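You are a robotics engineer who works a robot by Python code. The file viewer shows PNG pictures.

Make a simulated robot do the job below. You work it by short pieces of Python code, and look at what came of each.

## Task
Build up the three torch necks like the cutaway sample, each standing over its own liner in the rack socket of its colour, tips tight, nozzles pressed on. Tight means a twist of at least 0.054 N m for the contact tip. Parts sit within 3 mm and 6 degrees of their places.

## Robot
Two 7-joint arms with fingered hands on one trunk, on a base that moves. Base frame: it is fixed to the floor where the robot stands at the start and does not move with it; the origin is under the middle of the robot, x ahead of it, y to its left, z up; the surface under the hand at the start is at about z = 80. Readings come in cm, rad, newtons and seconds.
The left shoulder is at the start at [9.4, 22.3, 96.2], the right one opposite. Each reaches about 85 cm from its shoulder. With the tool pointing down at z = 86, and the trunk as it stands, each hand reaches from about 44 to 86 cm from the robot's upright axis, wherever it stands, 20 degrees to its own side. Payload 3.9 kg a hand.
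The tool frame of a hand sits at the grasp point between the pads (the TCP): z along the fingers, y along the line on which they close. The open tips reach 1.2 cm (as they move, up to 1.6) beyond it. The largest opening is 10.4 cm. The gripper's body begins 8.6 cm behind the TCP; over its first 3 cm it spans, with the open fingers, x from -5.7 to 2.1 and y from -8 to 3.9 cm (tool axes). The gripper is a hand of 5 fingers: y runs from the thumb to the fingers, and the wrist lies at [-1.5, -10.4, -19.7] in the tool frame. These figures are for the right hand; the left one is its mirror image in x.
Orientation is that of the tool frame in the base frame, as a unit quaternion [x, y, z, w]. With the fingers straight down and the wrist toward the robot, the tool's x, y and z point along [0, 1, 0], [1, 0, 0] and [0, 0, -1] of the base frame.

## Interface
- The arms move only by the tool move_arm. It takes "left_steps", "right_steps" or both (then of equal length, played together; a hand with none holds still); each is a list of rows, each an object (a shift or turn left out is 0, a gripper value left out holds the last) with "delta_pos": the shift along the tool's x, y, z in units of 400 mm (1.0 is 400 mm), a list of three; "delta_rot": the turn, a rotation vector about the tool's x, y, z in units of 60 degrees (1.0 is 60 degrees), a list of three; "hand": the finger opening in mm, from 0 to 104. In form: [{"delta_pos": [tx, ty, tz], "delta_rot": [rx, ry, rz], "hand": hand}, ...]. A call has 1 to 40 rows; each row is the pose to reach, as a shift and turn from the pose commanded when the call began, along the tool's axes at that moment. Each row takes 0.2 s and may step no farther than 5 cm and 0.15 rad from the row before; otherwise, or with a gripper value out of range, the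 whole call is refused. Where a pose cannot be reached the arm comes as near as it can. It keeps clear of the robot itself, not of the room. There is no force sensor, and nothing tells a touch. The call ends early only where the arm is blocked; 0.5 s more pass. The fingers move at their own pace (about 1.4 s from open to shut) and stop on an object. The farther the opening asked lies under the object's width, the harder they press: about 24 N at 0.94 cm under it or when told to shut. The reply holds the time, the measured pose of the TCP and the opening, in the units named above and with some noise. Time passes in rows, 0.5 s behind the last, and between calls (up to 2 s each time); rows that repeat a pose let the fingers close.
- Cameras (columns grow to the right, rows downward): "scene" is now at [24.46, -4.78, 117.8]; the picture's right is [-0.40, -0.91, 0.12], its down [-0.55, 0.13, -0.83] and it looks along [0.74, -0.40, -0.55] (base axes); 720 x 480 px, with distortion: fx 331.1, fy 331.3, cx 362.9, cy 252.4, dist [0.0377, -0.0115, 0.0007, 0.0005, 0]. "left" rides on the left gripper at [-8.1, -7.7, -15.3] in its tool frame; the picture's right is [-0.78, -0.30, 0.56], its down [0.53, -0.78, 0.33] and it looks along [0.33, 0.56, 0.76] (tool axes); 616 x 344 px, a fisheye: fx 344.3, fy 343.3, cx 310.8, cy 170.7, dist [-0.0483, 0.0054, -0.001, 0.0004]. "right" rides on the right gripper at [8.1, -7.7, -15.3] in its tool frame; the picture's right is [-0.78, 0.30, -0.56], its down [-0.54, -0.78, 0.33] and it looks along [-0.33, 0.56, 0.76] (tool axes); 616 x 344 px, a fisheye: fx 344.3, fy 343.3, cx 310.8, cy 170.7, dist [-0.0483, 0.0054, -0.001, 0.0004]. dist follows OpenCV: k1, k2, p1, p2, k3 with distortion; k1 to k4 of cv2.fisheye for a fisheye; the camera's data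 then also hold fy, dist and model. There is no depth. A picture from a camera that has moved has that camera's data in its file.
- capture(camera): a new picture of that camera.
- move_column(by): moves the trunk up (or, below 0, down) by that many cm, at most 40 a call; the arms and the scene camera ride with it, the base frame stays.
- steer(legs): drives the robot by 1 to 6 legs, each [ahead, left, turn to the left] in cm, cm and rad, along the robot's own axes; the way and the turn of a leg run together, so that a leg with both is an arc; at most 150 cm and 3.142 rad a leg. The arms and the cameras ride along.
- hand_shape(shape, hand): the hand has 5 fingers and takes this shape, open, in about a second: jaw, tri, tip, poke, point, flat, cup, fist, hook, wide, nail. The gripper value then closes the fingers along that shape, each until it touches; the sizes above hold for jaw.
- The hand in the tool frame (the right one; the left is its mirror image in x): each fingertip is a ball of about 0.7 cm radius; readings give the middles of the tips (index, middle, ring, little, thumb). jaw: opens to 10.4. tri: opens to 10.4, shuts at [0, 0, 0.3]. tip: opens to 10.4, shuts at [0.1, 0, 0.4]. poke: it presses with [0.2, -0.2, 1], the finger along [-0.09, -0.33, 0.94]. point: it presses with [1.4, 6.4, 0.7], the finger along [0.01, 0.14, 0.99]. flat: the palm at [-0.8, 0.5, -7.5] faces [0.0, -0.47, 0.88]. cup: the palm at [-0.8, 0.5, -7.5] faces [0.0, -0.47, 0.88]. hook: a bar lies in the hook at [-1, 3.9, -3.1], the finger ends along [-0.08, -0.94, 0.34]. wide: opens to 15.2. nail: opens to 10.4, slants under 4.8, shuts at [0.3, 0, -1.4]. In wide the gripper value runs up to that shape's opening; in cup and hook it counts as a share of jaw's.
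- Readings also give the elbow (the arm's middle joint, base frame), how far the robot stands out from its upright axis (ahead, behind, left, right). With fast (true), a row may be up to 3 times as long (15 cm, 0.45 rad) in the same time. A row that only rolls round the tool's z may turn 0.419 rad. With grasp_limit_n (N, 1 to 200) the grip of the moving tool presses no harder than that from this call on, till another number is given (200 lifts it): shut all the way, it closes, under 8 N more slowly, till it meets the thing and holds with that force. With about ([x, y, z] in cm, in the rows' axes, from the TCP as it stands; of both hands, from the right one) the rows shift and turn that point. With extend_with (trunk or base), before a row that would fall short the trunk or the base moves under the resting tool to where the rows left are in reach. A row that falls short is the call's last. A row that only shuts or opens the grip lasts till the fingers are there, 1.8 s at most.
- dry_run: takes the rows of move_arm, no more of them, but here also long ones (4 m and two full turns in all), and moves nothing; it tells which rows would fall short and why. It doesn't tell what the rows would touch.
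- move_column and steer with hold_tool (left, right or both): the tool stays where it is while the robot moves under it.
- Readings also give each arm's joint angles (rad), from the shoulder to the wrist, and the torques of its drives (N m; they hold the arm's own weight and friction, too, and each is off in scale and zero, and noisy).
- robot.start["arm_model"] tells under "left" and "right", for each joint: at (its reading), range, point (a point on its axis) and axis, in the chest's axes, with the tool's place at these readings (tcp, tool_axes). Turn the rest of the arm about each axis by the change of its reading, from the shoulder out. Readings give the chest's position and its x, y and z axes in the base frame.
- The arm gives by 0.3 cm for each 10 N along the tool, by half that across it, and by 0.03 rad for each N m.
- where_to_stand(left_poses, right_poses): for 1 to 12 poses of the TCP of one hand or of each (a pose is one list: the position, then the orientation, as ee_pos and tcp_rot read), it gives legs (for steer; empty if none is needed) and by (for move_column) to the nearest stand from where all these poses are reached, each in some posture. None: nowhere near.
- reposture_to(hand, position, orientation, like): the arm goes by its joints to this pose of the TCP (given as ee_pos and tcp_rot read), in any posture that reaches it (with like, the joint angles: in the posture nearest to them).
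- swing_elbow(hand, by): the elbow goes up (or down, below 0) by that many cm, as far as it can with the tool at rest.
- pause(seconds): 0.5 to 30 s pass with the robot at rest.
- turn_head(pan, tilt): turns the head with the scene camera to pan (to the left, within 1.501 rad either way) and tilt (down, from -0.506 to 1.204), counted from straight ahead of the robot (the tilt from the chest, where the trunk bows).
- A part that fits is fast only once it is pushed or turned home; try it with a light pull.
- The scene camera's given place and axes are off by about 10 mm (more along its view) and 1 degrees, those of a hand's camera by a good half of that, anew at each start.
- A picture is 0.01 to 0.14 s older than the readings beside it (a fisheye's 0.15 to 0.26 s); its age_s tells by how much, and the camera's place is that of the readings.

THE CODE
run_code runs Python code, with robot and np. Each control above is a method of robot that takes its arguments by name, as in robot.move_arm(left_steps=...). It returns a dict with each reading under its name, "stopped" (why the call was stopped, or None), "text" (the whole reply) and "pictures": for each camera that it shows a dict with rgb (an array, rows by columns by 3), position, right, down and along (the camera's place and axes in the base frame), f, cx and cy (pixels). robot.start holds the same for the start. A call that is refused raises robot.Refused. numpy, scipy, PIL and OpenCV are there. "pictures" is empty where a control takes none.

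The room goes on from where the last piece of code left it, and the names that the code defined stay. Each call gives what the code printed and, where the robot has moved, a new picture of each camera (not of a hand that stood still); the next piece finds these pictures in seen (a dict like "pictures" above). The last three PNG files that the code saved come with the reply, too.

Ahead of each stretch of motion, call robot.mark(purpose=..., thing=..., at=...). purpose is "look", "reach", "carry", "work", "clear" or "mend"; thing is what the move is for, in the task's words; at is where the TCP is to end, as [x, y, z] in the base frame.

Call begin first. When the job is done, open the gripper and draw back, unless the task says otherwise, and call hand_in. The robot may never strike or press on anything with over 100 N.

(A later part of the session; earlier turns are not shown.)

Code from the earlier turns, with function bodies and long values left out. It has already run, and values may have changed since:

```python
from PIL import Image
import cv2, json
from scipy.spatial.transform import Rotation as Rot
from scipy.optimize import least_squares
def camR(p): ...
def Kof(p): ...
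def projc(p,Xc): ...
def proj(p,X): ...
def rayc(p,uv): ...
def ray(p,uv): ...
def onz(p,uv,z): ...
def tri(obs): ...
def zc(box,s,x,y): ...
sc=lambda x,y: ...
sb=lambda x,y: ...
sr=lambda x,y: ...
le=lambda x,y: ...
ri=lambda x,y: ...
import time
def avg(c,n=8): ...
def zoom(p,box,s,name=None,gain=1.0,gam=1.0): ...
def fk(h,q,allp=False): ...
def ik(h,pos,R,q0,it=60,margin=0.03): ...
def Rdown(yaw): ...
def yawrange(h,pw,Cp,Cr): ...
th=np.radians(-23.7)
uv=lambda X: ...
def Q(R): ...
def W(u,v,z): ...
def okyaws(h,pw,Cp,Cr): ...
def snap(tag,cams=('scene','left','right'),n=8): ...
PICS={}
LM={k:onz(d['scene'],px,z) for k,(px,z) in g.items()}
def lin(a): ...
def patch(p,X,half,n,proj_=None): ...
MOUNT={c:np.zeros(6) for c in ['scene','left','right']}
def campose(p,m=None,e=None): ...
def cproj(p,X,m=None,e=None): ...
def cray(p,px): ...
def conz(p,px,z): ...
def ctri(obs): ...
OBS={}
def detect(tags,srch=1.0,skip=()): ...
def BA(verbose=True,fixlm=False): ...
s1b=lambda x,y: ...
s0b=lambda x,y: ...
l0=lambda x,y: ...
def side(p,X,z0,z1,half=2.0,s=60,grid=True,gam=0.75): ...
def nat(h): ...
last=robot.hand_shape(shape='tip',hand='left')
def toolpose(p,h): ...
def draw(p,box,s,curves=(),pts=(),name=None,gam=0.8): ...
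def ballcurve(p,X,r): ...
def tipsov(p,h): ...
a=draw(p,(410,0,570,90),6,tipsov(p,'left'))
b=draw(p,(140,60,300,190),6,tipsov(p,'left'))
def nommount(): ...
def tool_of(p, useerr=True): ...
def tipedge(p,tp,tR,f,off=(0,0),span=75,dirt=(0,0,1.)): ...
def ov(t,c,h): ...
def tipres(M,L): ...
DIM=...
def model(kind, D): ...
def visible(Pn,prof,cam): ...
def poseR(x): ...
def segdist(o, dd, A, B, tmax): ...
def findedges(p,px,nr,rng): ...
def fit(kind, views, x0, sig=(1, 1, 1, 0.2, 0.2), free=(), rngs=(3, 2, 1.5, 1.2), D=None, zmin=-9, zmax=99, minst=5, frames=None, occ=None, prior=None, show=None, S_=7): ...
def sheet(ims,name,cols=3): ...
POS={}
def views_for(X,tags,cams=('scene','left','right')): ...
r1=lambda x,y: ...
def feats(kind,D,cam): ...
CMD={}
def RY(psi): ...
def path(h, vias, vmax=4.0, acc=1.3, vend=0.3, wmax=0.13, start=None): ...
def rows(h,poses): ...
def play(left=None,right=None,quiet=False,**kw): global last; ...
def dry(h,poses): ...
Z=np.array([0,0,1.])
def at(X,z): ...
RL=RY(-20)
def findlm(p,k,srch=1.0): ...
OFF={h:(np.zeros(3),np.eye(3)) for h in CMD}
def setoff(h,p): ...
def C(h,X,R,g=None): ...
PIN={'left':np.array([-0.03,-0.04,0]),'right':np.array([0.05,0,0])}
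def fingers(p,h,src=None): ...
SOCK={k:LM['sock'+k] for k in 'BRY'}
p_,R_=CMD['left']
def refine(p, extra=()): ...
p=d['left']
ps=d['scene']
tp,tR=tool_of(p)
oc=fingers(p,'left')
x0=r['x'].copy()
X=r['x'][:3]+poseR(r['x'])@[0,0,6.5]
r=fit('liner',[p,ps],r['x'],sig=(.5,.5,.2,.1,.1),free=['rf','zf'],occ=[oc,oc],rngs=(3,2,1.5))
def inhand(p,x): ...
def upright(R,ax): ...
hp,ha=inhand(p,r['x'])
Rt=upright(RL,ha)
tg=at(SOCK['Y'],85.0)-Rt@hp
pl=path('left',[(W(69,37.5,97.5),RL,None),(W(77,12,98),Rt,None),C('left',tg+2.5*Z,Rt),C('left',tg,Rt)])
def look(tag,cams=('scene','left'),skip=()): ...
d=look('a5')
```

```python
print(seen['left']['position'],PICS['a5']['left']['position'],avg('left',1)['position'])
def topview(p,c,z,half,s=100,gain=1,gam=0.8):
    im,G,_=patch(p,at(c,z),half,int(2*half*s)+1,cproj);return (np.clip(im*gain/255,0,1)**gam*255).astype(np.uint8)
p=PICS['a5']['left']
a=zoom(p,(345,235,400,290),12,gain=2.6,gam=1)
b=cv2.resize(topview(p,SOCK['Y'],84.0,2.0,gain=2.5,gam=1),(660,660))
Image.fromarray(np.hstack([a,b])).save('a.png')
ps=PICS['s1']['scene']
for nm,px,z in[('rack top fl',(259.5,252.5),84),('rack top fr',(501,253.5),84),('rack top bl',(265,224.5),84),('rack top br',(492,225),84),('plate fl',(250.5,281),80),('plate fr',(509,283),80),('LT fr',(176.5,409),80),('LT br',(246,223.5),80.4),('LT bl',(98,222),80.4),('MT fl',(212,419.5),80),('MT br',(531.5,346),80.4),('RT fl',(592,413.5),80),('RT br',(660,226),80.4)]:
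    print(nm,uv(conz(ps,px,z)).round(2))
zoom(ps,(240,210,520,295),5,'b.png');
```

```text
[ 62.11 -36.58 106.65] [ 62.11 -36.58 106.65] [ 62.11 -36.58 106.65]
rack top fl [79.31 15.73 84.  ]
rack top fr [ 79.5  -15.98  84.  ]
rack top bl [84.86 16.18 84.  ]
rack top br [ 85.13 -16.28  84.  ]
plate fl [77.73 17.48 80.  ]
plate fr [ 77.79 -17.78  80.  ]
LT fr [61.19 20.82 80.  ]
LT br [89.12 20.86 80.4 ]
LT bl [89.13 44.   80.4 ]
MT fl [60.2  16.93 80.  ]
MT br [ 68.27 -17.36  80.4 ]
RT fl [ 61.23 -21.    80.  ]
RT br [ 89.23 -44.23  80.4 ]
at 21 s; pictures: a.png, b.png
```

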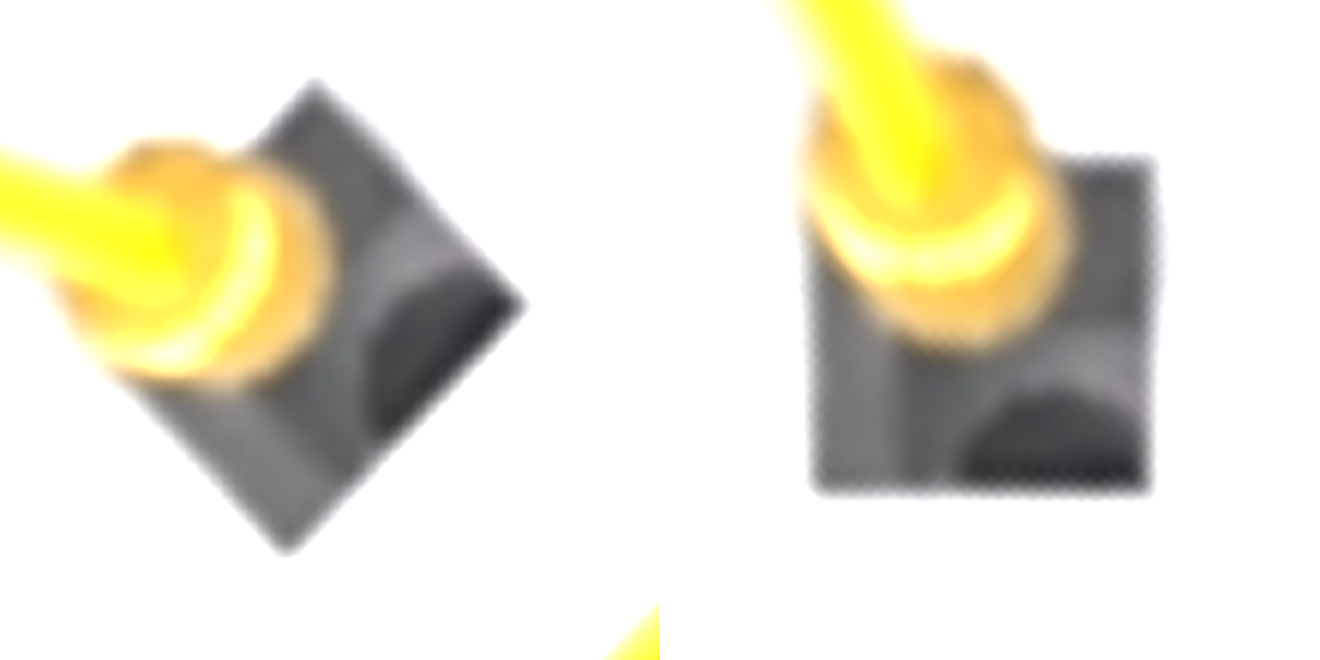

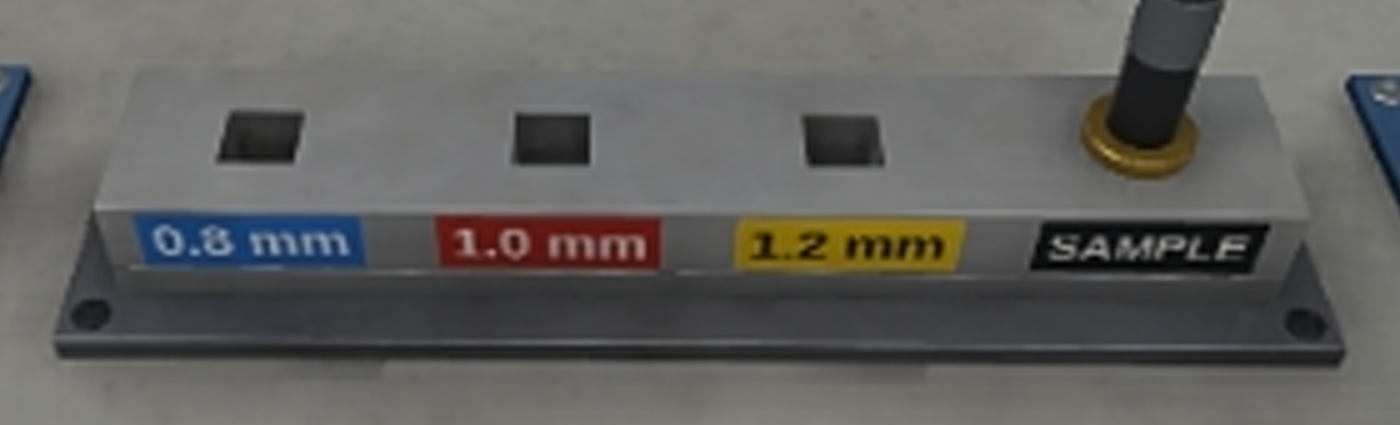

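```python
WP=dict(yaw=0.001,ztab=80.0,ztr=80.4,LTu0=61.2,LTu1=89.15,LTv0=20.85,LTv1=44.0,MTu0=60.2,MTu1=68.25,MTv0=-17.3,MTv1=17.0,RTu0=61.2,RTu1=89.2,RTv0=-44.2,RTv1=-21.05,
 su=82.32,sv=3.86,pitch=8.0,hs=1.0,zt=84.02,Pu0=77.75,Pu1=86.8,Pv0=-17.75,Pv1=17.4,zp=80.6,lu=79.4,lw=3.0,lz0=82.1,lz1=83.8,lv=0.0)
WK=list(WP)
def wedges(w,cam):
    # segments (A,B,inward,type) in the bench frame
    g=type('W',(),w);E=[];c,s=np.cos(th+g.yaw),np.sin(th+g.yaw);Rw=np.array([[c,-s,0],[s,c,0],[0,0,1]]);cl=Rw.T@cam
    for nm,zt_,ty in(('LT',g.ztr,'tray'),('MT',g.ztr,'tray'),('RT',g.ztr,'tray'),('P',g.zp,'plate')):
        u0,u1,v0,v1=[w[nm+k] for k in('u0','u1','v0','v1')];m=0.8
        for u,sg in((u0,1),(u1,-1)):
            if nm=='P' and sg==-1: continue
            z=g.ztab if (cl[0]-u)*sg<0 else zt_;E.append(((u,v0+m,z),(u,v1-m,z),(sg,0,0),ty,12))
        for v,sg in((v0,1),(v1,-1)):
            z=g.ztab if (cl[1]-v)*sg<0 else zt_;E.append(((u0+m,v,z),(u1-m-(4 if nm=='P' else 0),v,z),(0,sg,0),ty,12 if nm[0] in'LR' else 5))
    for i in(1,0,-1):
        v=g.sv+i*g.pitch;h=g.hs;m=0.72*h
        for sg in(1,-1):
            E.append(((g.su-sg*h,v-m,g.zt),(g.su-sg*h,v+m,g.zt),(sg,0,0),'sock',4));E.append(((g.su-m,v-sg*h,g.zt),(g.su+m,v-sg*h,g.zt),(0,sg,0),'sock',4))
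        v+=g.lv
        for z,sg in((g.lz0,1),(g.lz1,-1)): E.append(((g.lu,v-g.lw+.3,z),(g.lu,v+g.lw-.3,z),(0,0,sg),'lab',5))
        for sg in(1,-1): E.append(((g.lu,v-sg*g.lw,g.lz0+.5),(g.lu,v-sg*g.lw,g.lz1-.5),(0,sg,0),'lab',2))
    Pn=np.vstack([np.linspace(a,b,n) for a,b,_,_,n in E]);T=np.vstack([np.tile(np.subtract(b,a)/np.linalg.norm(np.subtract(b,a)),(n,1)) for a,b,_,_,n in E]);I=np.vstack([np.tile(i,(n,1)) for _,_,i,_,n in E])
    return Pn@Rw.T,T@Rw.T,I@Rw.T,np.concatenate([[t]*n for *_,t,n in E])
def samp(im,q): q=q.astype(np.float32);return cv2.remap(im,q[None,:,0],q[None,:,1],cv2.INTER_LINEAR)[0]
def wmeas(p,rng=2.0):
    t,R=campose(p);Pn,T,I,ty=wedges(WP,t);a=cproj(p,Pn);tg=cproj(p,Pn+0.01*T)-a;tg/=np.linalg.norm(tg,axis=1)[:,None];nr=np.c_[-tg[:,1],tg[:,0]]
    iv=((cproj(p,Pn+0.01*I)-a)*nr).sum(1)*100;nr*=np.sign(iv)[:,None];ok=((Pn-t)@R)[:,2]>3;a=np.clip(a,-50,900)
    e,st=findedges(p,a,nr,rng);im=p['rgb'].astype(np.float32);k=1.8 if p['cam']=='scene' else 2.6
    ci=samp(im,e+k*nr);ci2=samp(im,e+(k+3)*nr);co=samp(im,e-k*nr);sat=lambda c:(c.max(1)-c.min(1))/(c.max(1)+5)
    grey=(sat(co)<0.14)&(co.mean(1)>85)
    good=np.where(ty=='tray',(ci2[:,2]>ci2[:,0]*1.35+3)&(ci[:,2]>ci[:,0]*1.2),np.where(ty=='plate',(ci.mean(1)<0.8*co.mean(1))&(ci[:,2]>ci[:,0]+2)&(sat(ci)<0.3),np.where(ty=='sock',(ci.mean(1)<0.68*co.mean(1))&(sat(ci)<0.22)&(abs(iv)>3),(sat(ci)>0.45)&(abs(iv)>4))))
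    grey=np.where(ty=='lab',(sat(co)<0.2)&(co.mean(1)>65),grey)
    ok&=good&grey&(st>8);p['W']=(e,nr,ok,ty);return ok.sum()
SIGT={'tray':0.35,'plate':0.5,'sock':0.25,'lab':0.4}
def wres(p,w=None,m=None,e=None):
    ee,nr,ok,ty=p['W'];Pn=wedges(w or WP,np.array(p['position']))[0][ok]
    return ((cproj(p,Pn,m,e)-ee[ok])*nr[ok]).sum(1)/np.array([SIGT[t] for t in ty[ok]])
PSIG=np.array([.055,.055,.055,.0015,.0015,.0015])
def BA2(tags=None,it=3,verbose=True,rng=2.0):
    ps=[p for t in(tags or PICS) for p in PICS[t].values()];cams=list(MOUNT);names=[k for k in LM if k[1]=='T'];nw=len(WK);nl=len(names);g0=18+nw+2*nl+1+3
    zs=np.mean([LM[k][2] for k in names])
    x=np.r_[np.concatenate([MOUNT[c] for c in cams]),[WP[k] for k in WK],np.concatenate([LM[k][:2] for k in names]),zs,0,0,0,np.concatenate([p.get('err',np.zeros(6)) for p in ps])];xi=x.copy()
    def setx(x):
        for i,c in enumerate(cams): MOUNT[c]=x[6*i:6*i+6].copy()
        WP.update(zip(WK,x[18:18+nw].tolist()))
        for i,k in enumerate(names): LM[k]=np.r_[x[18+nw+2*i:20+nw+2*i],x[g0-4]]
        for i,p in enumerate(ps): p['err']=x[g0+6*i:g0+6*i+6].copy()
    def pres(p,x,e):
        m=x[6*cams.index(p['cam']):][:6];o={k:v for k,v in OBS.get((p['tag'],p['cam']),{}).items() if k in names};out=[wres(p,dict(zip(WK,x[18:18+nw])),m,e)]
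        if o: out.append(((cproj(p,[np.r_[x[18+nw+2*names.index(k):][:2],x[g0-4]] for k in o],m,e)-np.array(list(o.values())))/0.25).ravel())
        e2=e.copy();b=x[g0-3:g0]
        if p['tag']=='s0': e2[:3]-=np.r_[b[:2],0]+np.cross([0,0,b[2]],p['position']);e2[5]-=b[2]
        return np.concatenate(out),e2/PSIG
    for k in range(it):
        for p in ps: wmeas(p,rng)
        H=np.zeros((len(x),len(x)));g=np.zeros(len(x))
        for i,p in enumerate(ps):
            ci=6*cams.index(p['cam']);idx=np.r_[ci:ci+6,18:g0,g0+6*i:g0+6*i+6]
            f=lambda x:np.concatenate(pres(p,x,x[g0+6*i:g0+6*i+6]));r=f(x);J=np.zeros((len(r),len(idx)))
            for j,a in enumerate(idx): y=x.copy();y[a]+=1e-5;J[:,j]=(f(y)-r)/1e-5
            w=1/(1+(r/2)**2);w[-6:]=1;H[np.ix_(idx,idx)]+=J.T@(J*w[:,None]);g[idx]+=J.T@(w*r)
        M=lambda x:{c:x[6*i:6*i+6] for i,c in enumerate(cams)}
        r=tipres(M(x),None);J=np.stack([(tipres(M(x+1e-5*np.eye(len(x))[a]),None)-r)/1e-5 for a in range(18)],1);w=1/(1+(r/2)**2);H[:18,:18]+=J.T@(J*w[:,None]);g[:18]+=J.T@(w*r)
        pr_=np.r_[np.concatenate([np.array([1,1,1.5,.017,.017,.017])*(0.7 if c=='scene' else 0.5) for c in cams]),[0.5]*(nw+2*nl+1),.3,.3,.006];x_=np.r_[np.zeros(18),xi[18:g0-3],0,0,0]
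        H[:g0,:g0]+=np.diag(1/pr_**2);g[:g0]+=(x[:g0]-x_)/pr_**2
        x=x-np.linalg.solve(H,g);setx(x)
    if verbose:
        for p in ps[-verbose:] if verbose>1 else ps: print(p['tag'],p['cam'],p['W'][2].sum(),'med %.2f'%np.median(abs(wres(p))) if p['W'][2].any() else '',uv(p['err'][:3]).round(2),(p['err'][3:]*1000).round(1))
        sd=np.sqrt(np.diag(np.linalg.inv(H)))
        for i,c in enumerate(cams): print(c,MOUNT[c][:3],np.degrees(MOUNT[c][3:]),'sd',sd[6*i:6*i+3])
        print({k:round(v,3) for k,v in WP.items()},x[g0-4:g0])
    c,s=np.cos(th+WP['yaw']),np.sin(th+WP['yaw'])
    for k,i in zip('BRYS',(1,0,-1,-2)): v=WP['sv']+i*WP['pitch'];SOCK[k]=np.array([c*WP['su']-s*v,s*WP['su']+c*v,WP['zt']])
t0=time.time();BA2(it=3,verbose=False,rng=3);BA2(it=3);print(time.time()-t0)
def wshow(p,name,s=2):
    e,nr,ok,ty=p['W'];a=cproj(p,wedges(WP,np.array(p['position']))[0]);H_,W_=p['rgb'].shape[:2]
    return draw(p,(0,0,W_,H_),s,pts=[(e[ok],(255,255,0)),(a[ok],(255,0,255))],name=name)
wshow(PICS['a5']['left'],'a.png');wshow(PICS['s1']['scene'],'b.png');
```

```text
s0 scene 189 med 0.27 [-0.01 -0.06 -0.02] [ 0.5  0.3 -0.1]
s0 left 161 med 0.38 [-0.01 -0.11  0.07] [-1.  -0.4 -1.6]
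s0 right 113 med 0.28 [ 0.04 -0.07  0.04] [-0.5 -1.8  0.1]
s1 scene 174 med 0.29 [ 0.04 -0.02 -0.05] [-0.2  0.  -0. ]
s1 left 90 med 0.34 [-0.03  0.06  0.04] [ 1.3 -0.2  0.2]
s1 right 77 med 0.27 [-0.   -0.01 -0.02] [-0.3  1.4 -0.4]
s2 scene 148 med 0.29 [-0.02 -0.02 -0.  ] [ 0.   0.2 -0.4]
s2 left 90 med 0.34 [-0.07  0.08  0.02] [1.6 0.6 0.3]
s2 right 80 med 0.20 [0.02 0.03 0.02] [ 0.4 -0.7  0.2]
s3 scene 146 med 0.29 [-0.   -0.02 -0.01] [ 0.1  0.3 -0.4]
s3 left 89 med 0.32 [-0.04  0.07  0.02] [ 1.2 -0.   0.2]
s3 right 82 med 0.24 [0.02 0.02 0.01] [ 0.1 -0.1  0.7]
a1 scene 150 med 0.30 [-0.   -0.02 -0.01] [-0.   0.4 -0.2]
a1 left 45 med 0.29 [-0.04 -0.04  0.14] [-1.5  0.1  2.9]
a2 left 33 med 0.28 [-0.   -0.01  0.03] [-0.4  0.1 -0.2]
a3 left 33 med 0.26 [ 0.07  0.07 -0.  ] [ 0.6 -1.5 -0.2]
a3 scene 148 med 0.29 [-0.   -0.01 -0.01] [ 0.   0.4 -0.2]
a4 scene 148 med 0.30 [-0.01 -0.02 -0.01] [ 0.   0.4 -0.2]
a4 left 42 med 0.28 [ 0.05  0.02 -0.19] [ 1.4  0.3 -0.3]
a5 scene 125 med 0.29 [-0.01 -0.03 -0.  ] [ 0.1  0.2 -0.3]
a5 left 50 med 0.45 [ 0.03 -0.15 -0.07] [-1.8  0.5 -0.8]
scene [-0.003 -0.201  0.316] [-0.278  0.16  -0.282] sd [0.036 0.031 0.033]
left [ 0.092 -0.083  1.223] [-0.13  -0.122 -0.126] sd [0.023 0.024 0.04 ]
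right [-0.424 -0.007  0.151] [-0.352  0.553  0.072] sd [0.036 0.041 0.051]
{'yaw': 0.001, 'ztab': 79.989, 'ztr': 80.454, 'LTu0': 61.291, 'LTu1': 89.355, 'LTv0': 20.944, 'LTv1': 43.951, 'MTu0': 60.285, 'MTu1': 68.301, 'MTv0': -17.123, 'MTv1': 16.911, 'RTu0': 61.282, 'RTu1': 89.333, 'RTv0': -44.139, 'RTv1': -21.12, 'su': 82.322, 'sv': 3.923, 'pitch': 8.01, 'hs': 1.021, 'zt': 84.104, 'Pu0': 77.818, 'Pu1': 86.8, 'Pv0': -17.613, 'Pv1': 17.437, 'zp': 80.647, 'lu': 79.499, 'lw': 3.003, 'lz0': 81.905, 'lz1': 83.955, 'lv': -0.0} [80.519 -0.019 -0.061 -0.   ]
46.432393074035645
at 21 s; pictures: a.png, b.png
```

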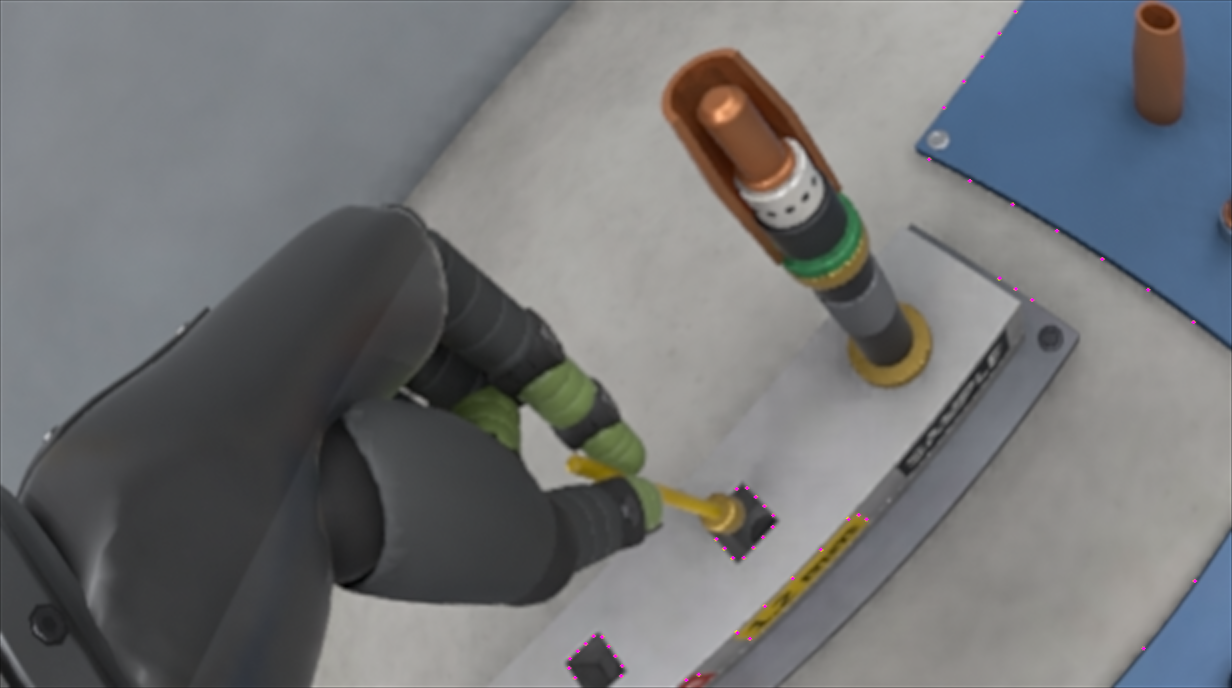

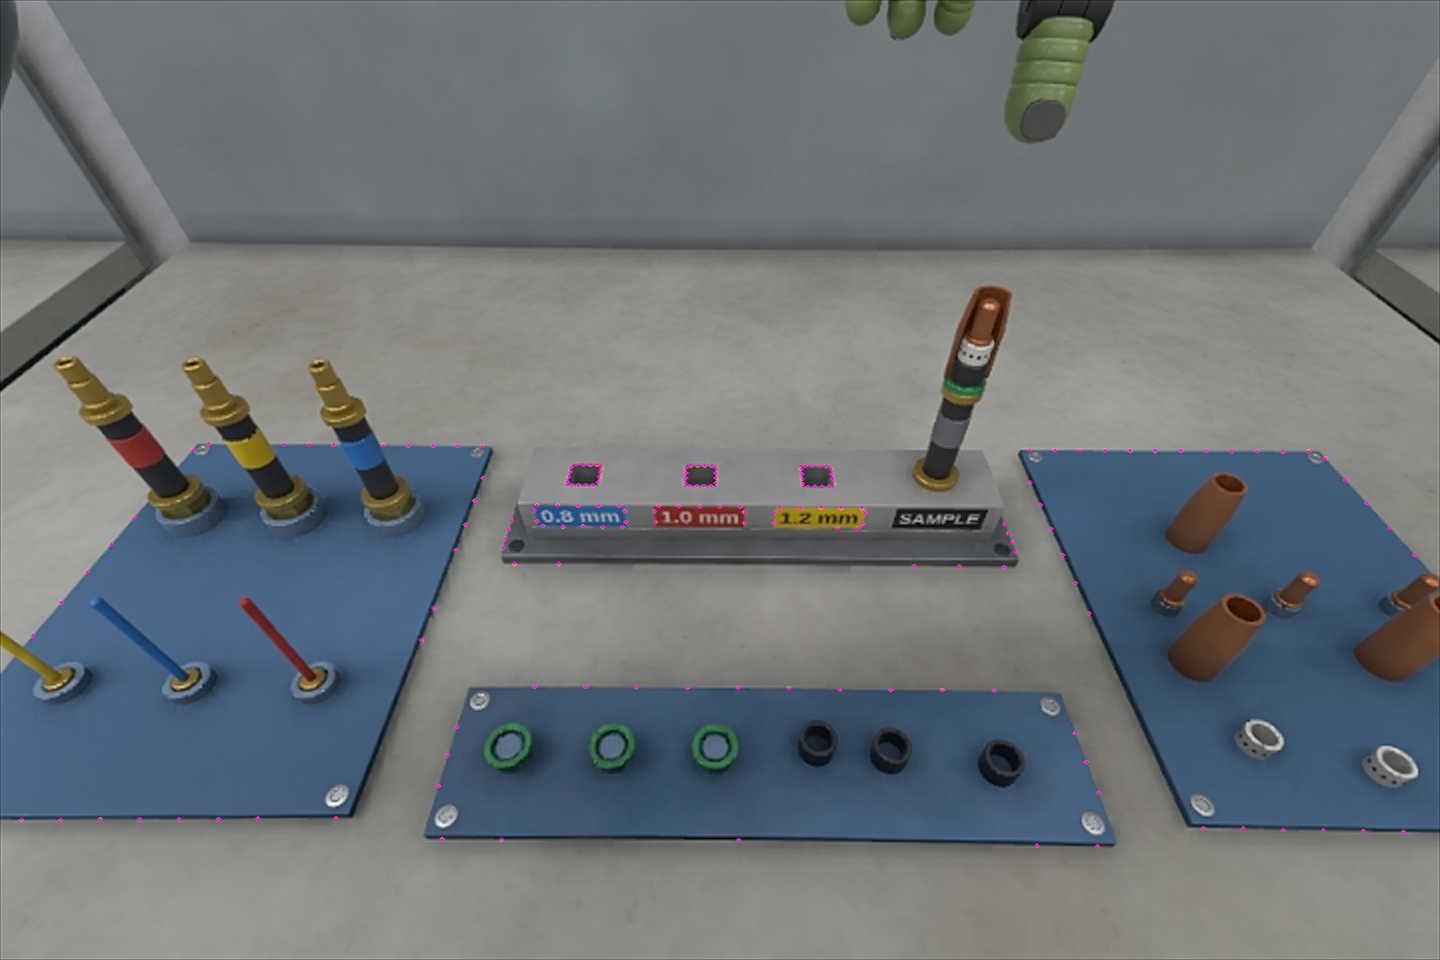

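```python
ZT=80.43
PSIG=np.array([.08,.08,.08,.0015,.0015,.0015])
def refine(p,verbose=True):
    o={k:v for k,v in OBS.get((p['tag'],p['cam']),{}).items() if k[1]=='T'};e=np.zeros(6);p['err']=e
    for rng in(5,3,2,1.5) if p['cam']!='scene' else (2,1.5):
        wmeas(p,rng)
        def f(e):
            out=[wres(p,None,None,e)]
            if o: out.append(((cproj(p,[LM[k] for k in o],None,e)-np.array(list(o.values())))/0.25).ravel())
            return np.concatenate(out+[e/PSIG])
        for it in range(4):
            r=f(e);J=np.stack([(f(e+1e-5*np.eye(6)[a])-r)/1e-5 for a in range(6)],1);w=1/(1+(r/max(2,rng))**2);w[-6:]=1
            H=J.T@(J*w[:,None]);e=e-np.linalg.solve(H,J.T@(w*r))
        p['err']=e
    if verbose: print(p['tag'],p['cam'],'n',p['W'][2].sum(),len(o),'med %.2f'%np.median(abs(r[:-6])) if len(r)>6 else '','err',uv(e[:3]).round(2),(e[3:]*1000).round(1))
SKIP=[k for k in LM if k[1]!='T']
def look(tag,cams=('scene','left'),n=8):
    d=snap(tag,cams,n);detect([tag],0.5,SKIP)
    for c in d: refine(d[c])
    return d
def held(h,kind,d,hp,ha,sig=(.3,.3,.15,.06,.06),cams=None,**kw):
    p=d[h];tp,tR=tool_of(p);a=tR@ha;x0=np.r_[tp+tR@hp,-a[1],a[0]];oc=fingers(p,h);vs=[d[c] for c in(cams or d)]
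    kw.setdefault('rngs',(5,3,2,1.5))
    r=fit(kind,vs,x0,sig=sig,occ=[oc]*len(vs),**kw);r['hp'],r['ha']=inhand(p,r['x']);r['tp'],r['tR']=tp,tR
    print(kind,'at',uv(r['x'][:3]),'lean',uv(poseR(r['x'])[:,2])[:2],'in hand',r['hp'],r['ha'],'n',r['n'],r['med'],'sd',r['sd']);return r
DIM['liner'].update(rf=0.6,zf=0.95)
d=PICS['a5'];r=held('left','liner',d,hp,ha);print(uv(SOCK['Y']))
r2=held('left','liner',PICS['a4'],hp,ha)
sheet(r['ims'],'a.png',2)
```

```text
liner at [82.455 -4.057 84.892] lean [-0.012  0.014] in hand [ 0.107 -0.083  6.764] [ 0.002  0.032 -0.999] n [37, 49] [0.19, 0.27] sd [0.018 0.006 0.033 0.001 0.002]
[82.325 -4.038 84.104]
liner at [68.098 39.604 83.537] lean [ 0.032 -0.03 ] in hand [ 0.078 -0.202  6.494] [-0.018  0.041 -0.999] n [59, 51] [0.22, 0.2] sd [0.014 0.006 0.024 0.001 0.002]
at 21 s; pictures: a.png
```

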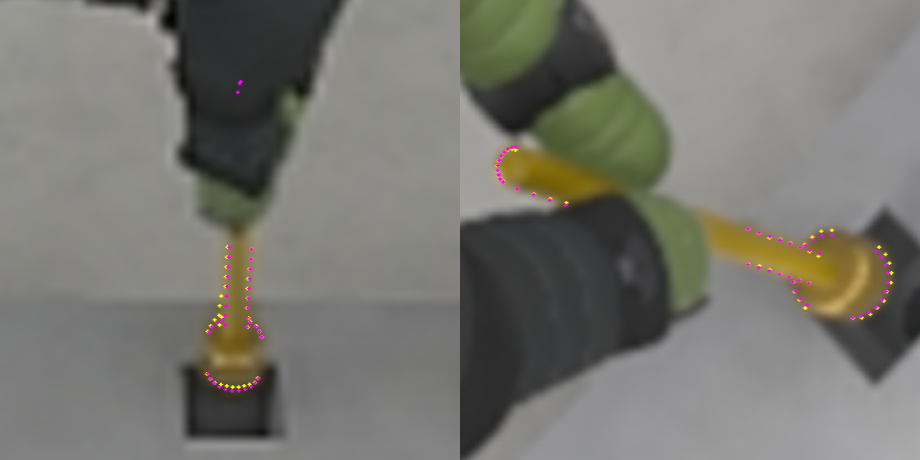

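```python
d=look('a6');print(d['left']['age_s'],d['scene']['age_s'],PICS['a5']['left']['age_s'],np.abs(d['left']['rgb']-PICS['a5']['left']['rgb']).mean())
r=held('left','liner',d,hp,ha)
r=held('left','liner',d,[0.1,-0.1,6.8],ha,sig=(.3,.3,.03,.06,.06),cams=['left'])
r=held('left','liner',PICS['a4'],[0.1,-0.1,6.8],ha,sig=(.3,.3,.03,.06,.06),cams=['left'])
```

```text
a6 scene n 125 5 med 0.30 err [-0.01 -0.03 -0.01] [ 0.   0.2 -0.2]
a6 left n 50 1 med 0.44 err [ 0.03 -0.17 -0.07] [-1.3  0.3 -0.4]
0.217 0.07 0.217 1.4520292
liner at [82.456 -4.06  84.89 ] lean [-0.012  0.014] in hand [ 0.107 -0.083  6.767] [ 0.002  0.032 -0.999] n [37, 49] [0.19, 0.23] sd [0.019 0.006 0.033 0.001 0.002]
liner at [82.446 -4.063 84.862] lean [-0.008  0.015] in hand [ 0.101 -0.092  6.795] [ 0.005  0.036 -0.999] n [49] [0.18] sd [0.018 0.006 0.03  0.001 0.002]
liner at [68.191 39.653 83.242] lean [ 0.046 -0.019] in hand [ 0.155 -0.131  6.788] [-0.003  0.051 -0.999] n [50] [0.12] sd [0.017 0.006 0.03  0.001 0.002]
at 21 s; pictures: none, as the robot has not moved
```

```python
def shift(h,dp,dR=None,about=None,g=None):
    # the commanded pose moved by dp, and turned by dR about a point
    p,R=CMD[h]
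    if dR is None: return (p+dp,R,g)
    return (about+dR@(p-about)+dp,dR@R,g)
def level(x):
    return poseR(x).T
def dwell(pl,n=1): return pl+[(pl[-1][0],pl[-1][1],None)]*n
r=held('left','liner',d,[0.1,-0.1,6.8],ha,sig=(.3,.3,.03,.06,.06))
x=r['x'];v=shift('left',at(SOCK['Y'],82.3)-x[:3],level(x),x[:3])
play(left=dwell(path('left',[v],vmax=1.0)))
d=look('a7');r=held('left','liner',d,r['hp'],r['ha'],sig=(.3,.3,.03,.06,.06),zmin=2.2,cams=['left']);print(uv(SOCK['Y']))
r2=held('left','liner',d,r['hp'],r['ha'],sig=(.3,.3,.03,.06,.06),zmin=2.2)
sheet(r2['ims'],'a.png',2)
```

```text
liner at [82.464 -4.06  84.866] lean [-0.01   0.015] in hand [ 0.11  -0.076  6.791] [ 0.004  0.033 -0.999] n [37, 49] [0.2, 0.28] sd [0.015 0.006 0.023 0.001 0.002]
left n 5 t 21.7 at [82.1  -4.14 89.15] err [-0.15  0.15  0.13] [-0.002 -0.002 -0.002] w 0.0 tips [-0.05, 0.84, 0.5] [-0.02, -0.61, 0.32] q [ 1.42  0.19 -1.45  1.4   0.82 -1.17  0.94] chest 114.53
a7 scene n 119 3 med 0.33 err [-0.   -0.03 -0.01] [ 0.1  0.3 -0. ]
a7 left n 51 1 med 0.45 err [ 0.25 -0.08  0.15] [ 0.  -0.9 -1.5]
liner at [82.158 -4.061 82.515] lean [0.019 0.007] in hand [ 0.011 -0.193  6.787] [ 0.013  0.051 -0.999] n [25] [0.16] sd [0.221 0.013 0.03  0.002 0.028]
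[82.325 -4.038 84.104]
liner at [82.271 -3.999 82.512] lean [ 0.005 -0.001] in hand [ 0.108 -0.109  6.794] [ 0.001  0.041 -0.999] n [12, 25] [0.19, 0.17] sd [0.055 0.01  0.03  0.002 0.008]
at 22 s; pictures: scene, left, a.png
```

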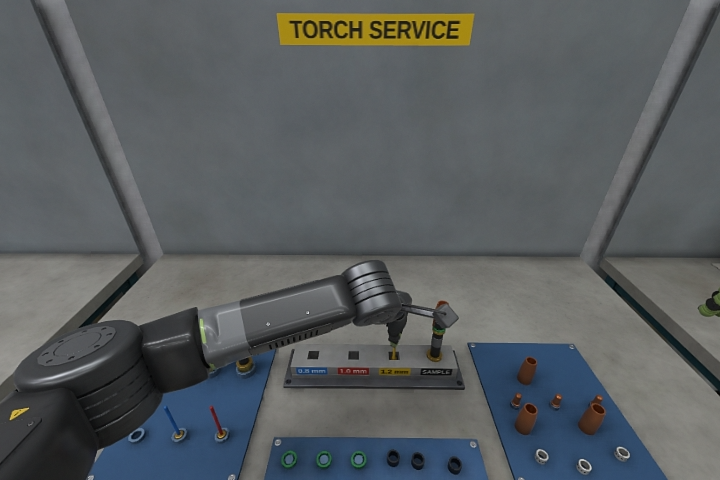

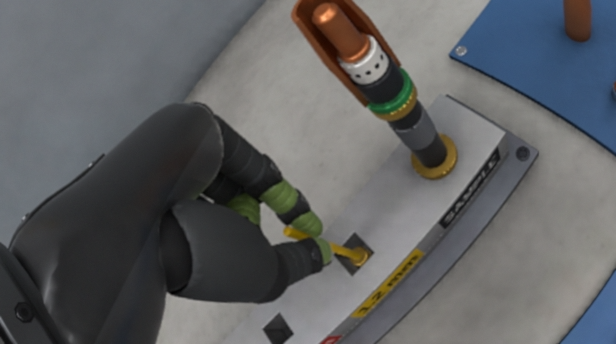

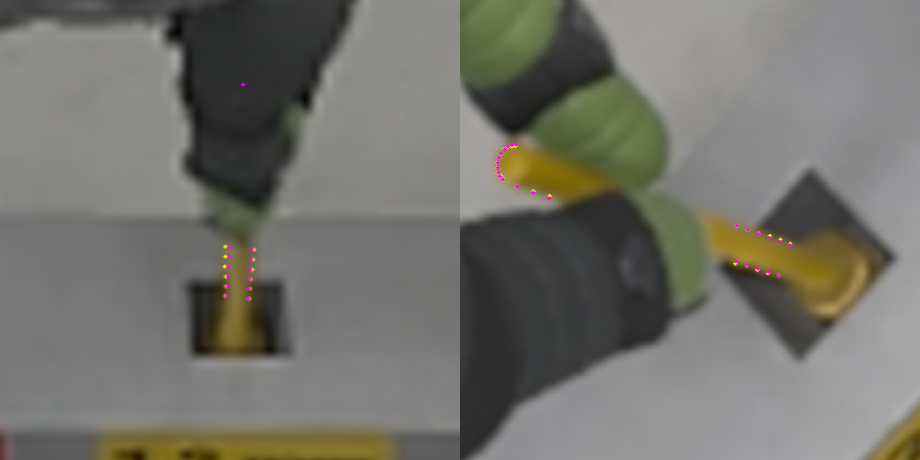

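```python
nommount()
def cmp(tags,h):
    for t in tags:
        if h not in PICS[t]: continue
        p=PICS[t][h];a,Ra=tool_of(p,False);b,Rb=tool_of(p);c,Rc=toolpose(p,h);rd=p['rd'];f,Rf=fk(h,rd[h+'_joint angles']);Cr=np.array(rd['chest axes']).T;f=np.array(rd['chest position'])+Cr@f
        rv=lambda R:(uv(Rot.from_matrix(R@Rb.T).as_rotvec())*1000).round(0)
        print(t,'fit',uv(b).round(2),'cam',uv(a-b).round(2),rv(Ra),'ee',uv(c-b).round(2),rv(Rc),'fk',uv(f-b).round(2),rv(Cr@Rf))
cmp(PICS,'left')
wshow(PICS['a7']['left'],'a.png');
```

```text
mount [  8.099  -7.672 -15.266] [0.091 0.102 0.083] 15
s0 fit [ 48.79  12.56 110.61] cam [-0.02  0.13 -0.07] [1. 1. 2.] ee [-0.05  0.08 -0.07] [ 0.  1. -2.] fk [-0.18  0.22  0.25] [-2. -1. -1.]
s1 fit [ 74.24  -5.63 110.54] cam [ 0.04 -0.08 -0.05] [-1. -0. -0.] ee [-0.08  0.09  0.12] [ 1.  2. -2.] fk [-0.15  0.43  0.13] [-3.  0. -0.]
s2 fit [ 74.21  -5.59 110.46] cam [ 0.09 -0.1  -0.02] [-1. -1. -0.] ee [-0.05  0.02  0.01] [-1.  1.  0.] fk [-0.13  0.32  0.1 ] [-1. -3. -1.]
s3 fit [ 74.21  -5.62 110.55] cam [ 0.05 -0.09 -0.03] [-1. -0. -0.] ee [-0.05  0.08  0.04] [1. 2. 0.] fk [-0.27  0.26  0.1 ] [-1. -1. -3.]
a1 fit [68.24 39.75 92.65] cam [ 0.05  0.03 -0.14] [ 1.  1. -3.] ee [ 0.01 -0.07 -0.16] [ 3.  0. -2.] fk [-0.17  0.27 -0.03] [-1. -2. -4.]
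a2 fit [68.36 39.61 87.26] cam [-0.    0.02 -0.03] [0. 0. 0.] ee [ 0.14 -0.06  0.09] [1. 0. 0.] fk [-0.13  0.21  0.08] [-0. -2.  0.]
a3 fit [68.28 39.45 87.27] cam [-0.09 -0.09 -0.01] [-1.  1.  0.] ee [ 0.06  0.05 -0.13] [-0. -2.  1.] fk [-0.08  0.1   0.09] [-3. -3. -3.]
a4 fit [68.29 39.45 90.03] cam [-0.04 -0.03  0.2 ] [-1. -1.  0.] ee [ 0.05 -0.04  0.23] [ 0. -3.  1.] fk [-0.15  0.16  0.29] [-3. -2. -1.]
a5 fit [82.25 -4.06 91.65] cam [-0.04  0.18  0.07] [2. 0. 1.] ee [-0.17  0.12  0.03] [-1.  0.  3.] fk [-0.32  0.16  0.17] [-2. -1. -1.]
a6 fit [82.25 -4.06 91.65] cam [-0.04  0.19  0.07] [1. 0. 0.] ee [-0.17  0.13  0.03] [-1.  0.  3.] fk [-0.32  0.17  0.17] [-3. -1. -2.]
a7 fit [82.14 -4.08 89.3 ] cam [-0.27  0.09 -0.16] [-0.  1.  1.] ee [-0.04 -0.06 -0.15] [-1.  0. -1.] fk [-0.28  0.26 -0.08] [-2. -0.  1.]
at 22 s; pictures: a.png
```

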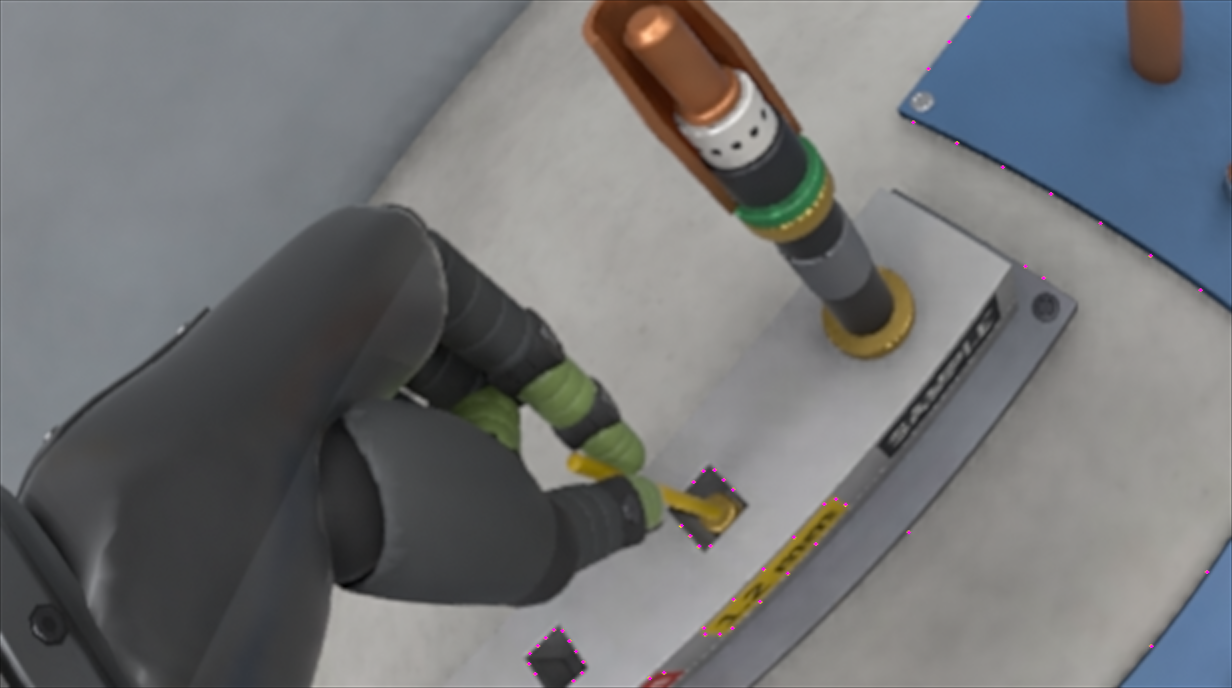

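```python
v=shift('left',W(0.05,-0.04,-1.55))
play(left=dwell(path('left',[v],vmax=0.6),2))
d=look('a8');r=held('left','liner',d,r2['hp'],r2['ha'],sig=(.1,.1,.3,.02,.02),zmin=3.6)
cmp(['a8'],'left')
Image.fromarray(np.hstack([zoom(PICS[t]['left'],(275,205,395,285),6) for t in('a7','a8')])).save('a.png')
```

```text
left n 5 t 22.9 at [82.08 -4.04 87.9 ] err [-0.22  0.29  0.43] [-0.002 -0.002 -0.002] w 0.0 tips [-0.05, 0.84, 0.5] [-0.02, -0.61, 0.32] q [ 1.41  0.18 -1.48  1.38  0.81 -1.13  0.96] chest 114.57
a8 scene n 120 4 med 0.31 err [-0.02 -0.04 -0.02] [ 0.3  0.1 -0.3]
a8 left n 49 1 med 0.44 err [ 0.06 -0.06  0.07] [-0.8  0.7 -1.3]
liner at [82.371 -4.066 80.853] lean [0.005 0.001] in hand [ 0.126 -0.134  6.821] [ 0.002  0.041 -0.999] n [2, 15] [0.1, 0.25] sd [0.075 0.031 0.12  0.004 0.016]
a8 fit [82.22 -4.14 87.68] cam [-0.06  0.09 -0.06] [ 1. -0.  1.] ee [-0.15  0.1   0.22] [ 0. -0. -2.] fk [-0.26  0.17  0.16] [-2. -2. -0.]
at 23 s; pictures: scene, left, a.png
```

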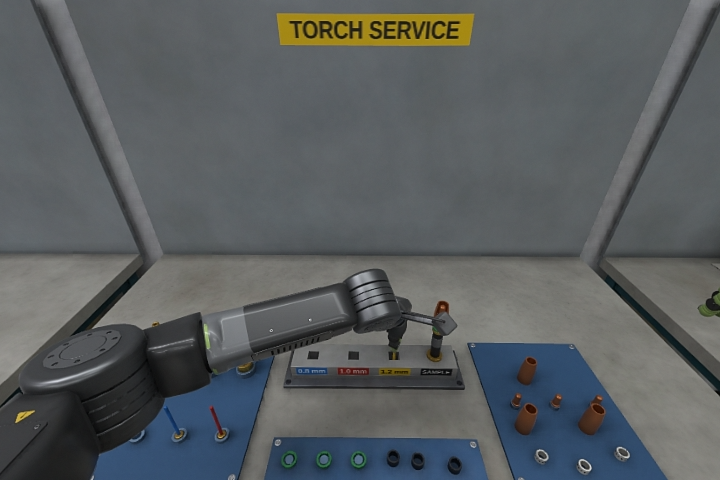

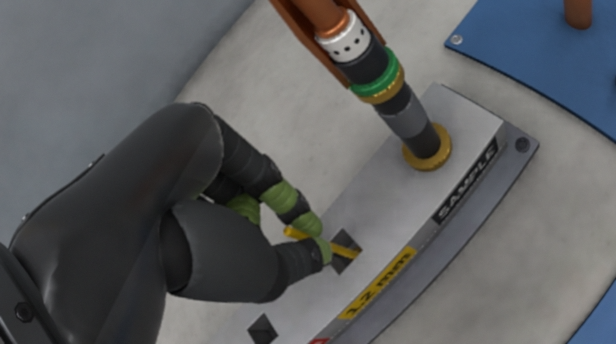

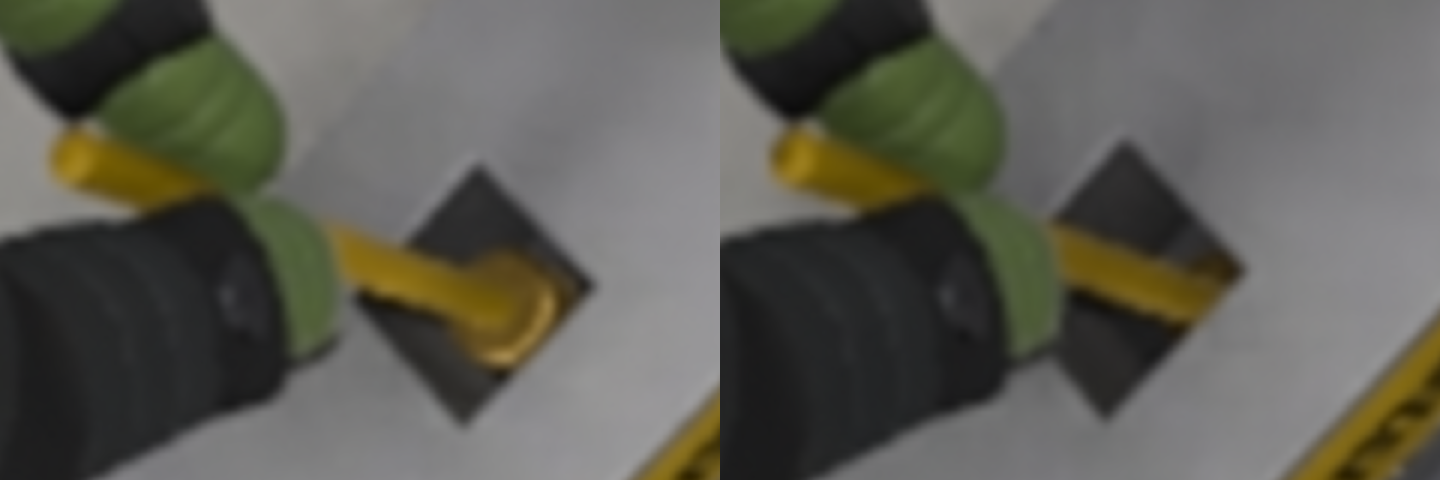

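```python
OFF['left']=(W(-0.11,0.2,0.17),Rot.from_rotvec(W(0,-0.002,0)).as_matrix());PIN['left']=np.array([0.0,0.15,0])
def release(h,g,dz=0.0,n=1):
    p,R=CMD[h];return ([(p-dz*Z,R,None)] if dz else [])+[(p-dz*Z,R,g)]*n
robot.mark(purpose='clear',thing='yellow liner',at=at(SOCK['Y'],94).tolist())
play(left=release('left',18,0.15))
for k in('linB','linR','linY'): POS[k][2]=ZT
robot.mark(purpose='reach',thing='blue liner',at=at(POS['linB'],87.2).tolist())
tg=at(POS['linB'],87.25)-RL@PIN['left'];p0=CMD['left'][0]
pl=path('left',[(p0+4*Z,CMD['left'][1],18),(W(77,8,96),RL,18),(W(69.5,29,95),RL,18),C('left',tg+3.2*Z,RL,16),C('left',tg,RL,16)])
play(left=dwell(pl))
d=look('b1');tp,tR=tool_of(d['left']);cmp(['b1'],'left')
r=fit('liner',[d['left'],PICS['s1']['scene'],PICS['a2']['left'],PICS['a1']['left'],d['scene']],[*POS['linB'],0,0],sig=(1,1,.001,.001,.001),zmin=1.2,zmax=6);POS['linB']=r['x'][:3];print(uv(POS['linB']),r['med'],'in hand',tR.T@(at(POS['linB'],86.8)-tp))
r=fit('liner',[d['scene']],[*SOCK['Y'][:2],80.65,0,0],sig=(.05,.05,.3,.02,.02),zmin=4);print(uv(r['x'][:3]),r['x'][3:]);sheet(r['ims'],'a.png',1)
```

```text
left n 2 t 24.8 at [82.2  -4.08 87.47] err [-0.09  0.24  0.15] [-0.004  0.002  0.   ] w 1.54 tips [-0.02, 1.58, 0.4] [0.09, -1.71, 0.27] q [ 1.41  0.18 -1.48  1.38  0.81 -1.13  0.96] chest 114.56
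left n 18 t 29.2 at [68.16 32.56 87.23] err [-0.11  0.2   0.15] [ 0.001 -0.003  0.   ] w 1.38 tips [0.06, 1.47, 0.41] [0.08, -1.64, 0.23] q [ 1.19  1.35 -1.34  2.09  1.09 -0.86  0.51] chest 114.62
b1 scene n 136 4 med 0.29 err [-0.02 -0.03  0.01] [ 0.3  0.  -0.4]
b1 left n 36 4 med 0.28 err [-0.2  -0.03  0.04] [-0.1  0.3 -2.3]
b1 fit [67.93 32.54 87.29] cam [ 0.19  0.06 -0.04] [ 0. -0.  2.] ee [ 0.23  0.02 -0.06] [ 1.  1. -0.] fk [ 0.02  0.19 -0.1 ] [-2. -2. -2.]
[68.294 32.494 80.43 ] [0.13, 0.1, 0.09, 0.11, 0.1] in hand [0.081 0.358 0.489]
[82.321 -4.057 80.726] [ 0.001 -0.001]
at 29 s; pictures: scene, left, a.png
```

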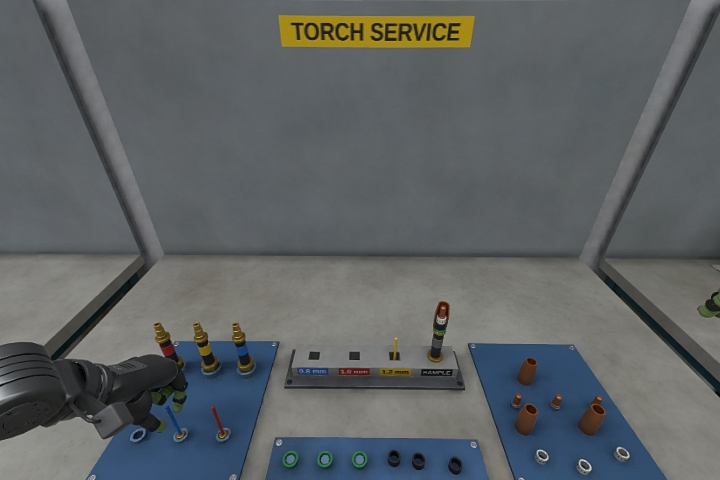

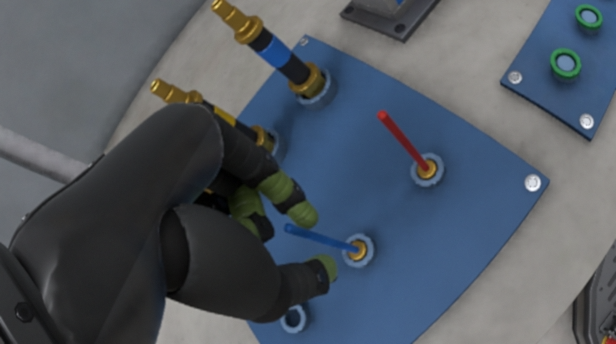

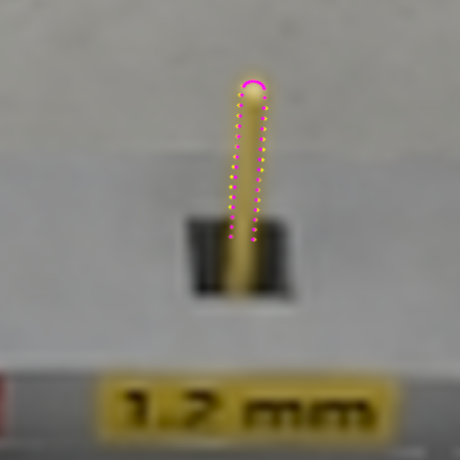

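```python
p_,R_,_=shift('left',RL@np.array([0.04,0.1,0]))
play(left=[(p_,R_,None),(p_,R_,0)],grasp_limit_n=6)
d=look('b2');cmp(['b2'],'left');tp,tR=tool_of(d['left'])
hp,ha=inhand(d['left'],np.r_[POS['linB'],0,0]);print(hp)
r=held('left','liner',d,hp,ha,sig=(.07,.07,.02,.06,.06),zmin=1.2)
sheet(r['ims'],'a.png',2)
```

```text
left n 2 t 30.7 at [68.25 32.57 87.12] err [-0.13  0.2   0.04] [ 0.001 -0.003  0.   ] w 0.01 tips [-0.24, 0.73, 0.35] [0.0, -0.82, 0.31] q [ 1.19  1.35 -1.34  2.08  1.09 -0.86  0.51] chest 114.62
b2 scene n 136 4 med 0.30 err [-0.01 -0.03 -0.  ] [ 0.4 -0.  -0.4]
b2 left n 35 4 med 0.25 err [-0.19 -0.02  0.05] [-0.3  0.7 -0.3]
b2 fit [68.23 32.5  87.16] cam [ 0.2   0.03 -0.04] [ 1. -0.  0.] ee [ 0.02  0.06 -0.04] [ 1.  2. -0.] fk [-0.19  0.24  0.  ] [-2. -1. -1.]
[0.003 0.043 6.729]
liner at [68.26  32.536 80.43 ] lean [-0.003  0.002] in hand [ 0.031 -0.003  6.729] [ 0.003  0.    -1.   ] n [40, 33] [0.1, 0.15] sd [0.041 0.009 0.019 0.002 0.006]
at 31 s; pictures: scene, left, a.png
```

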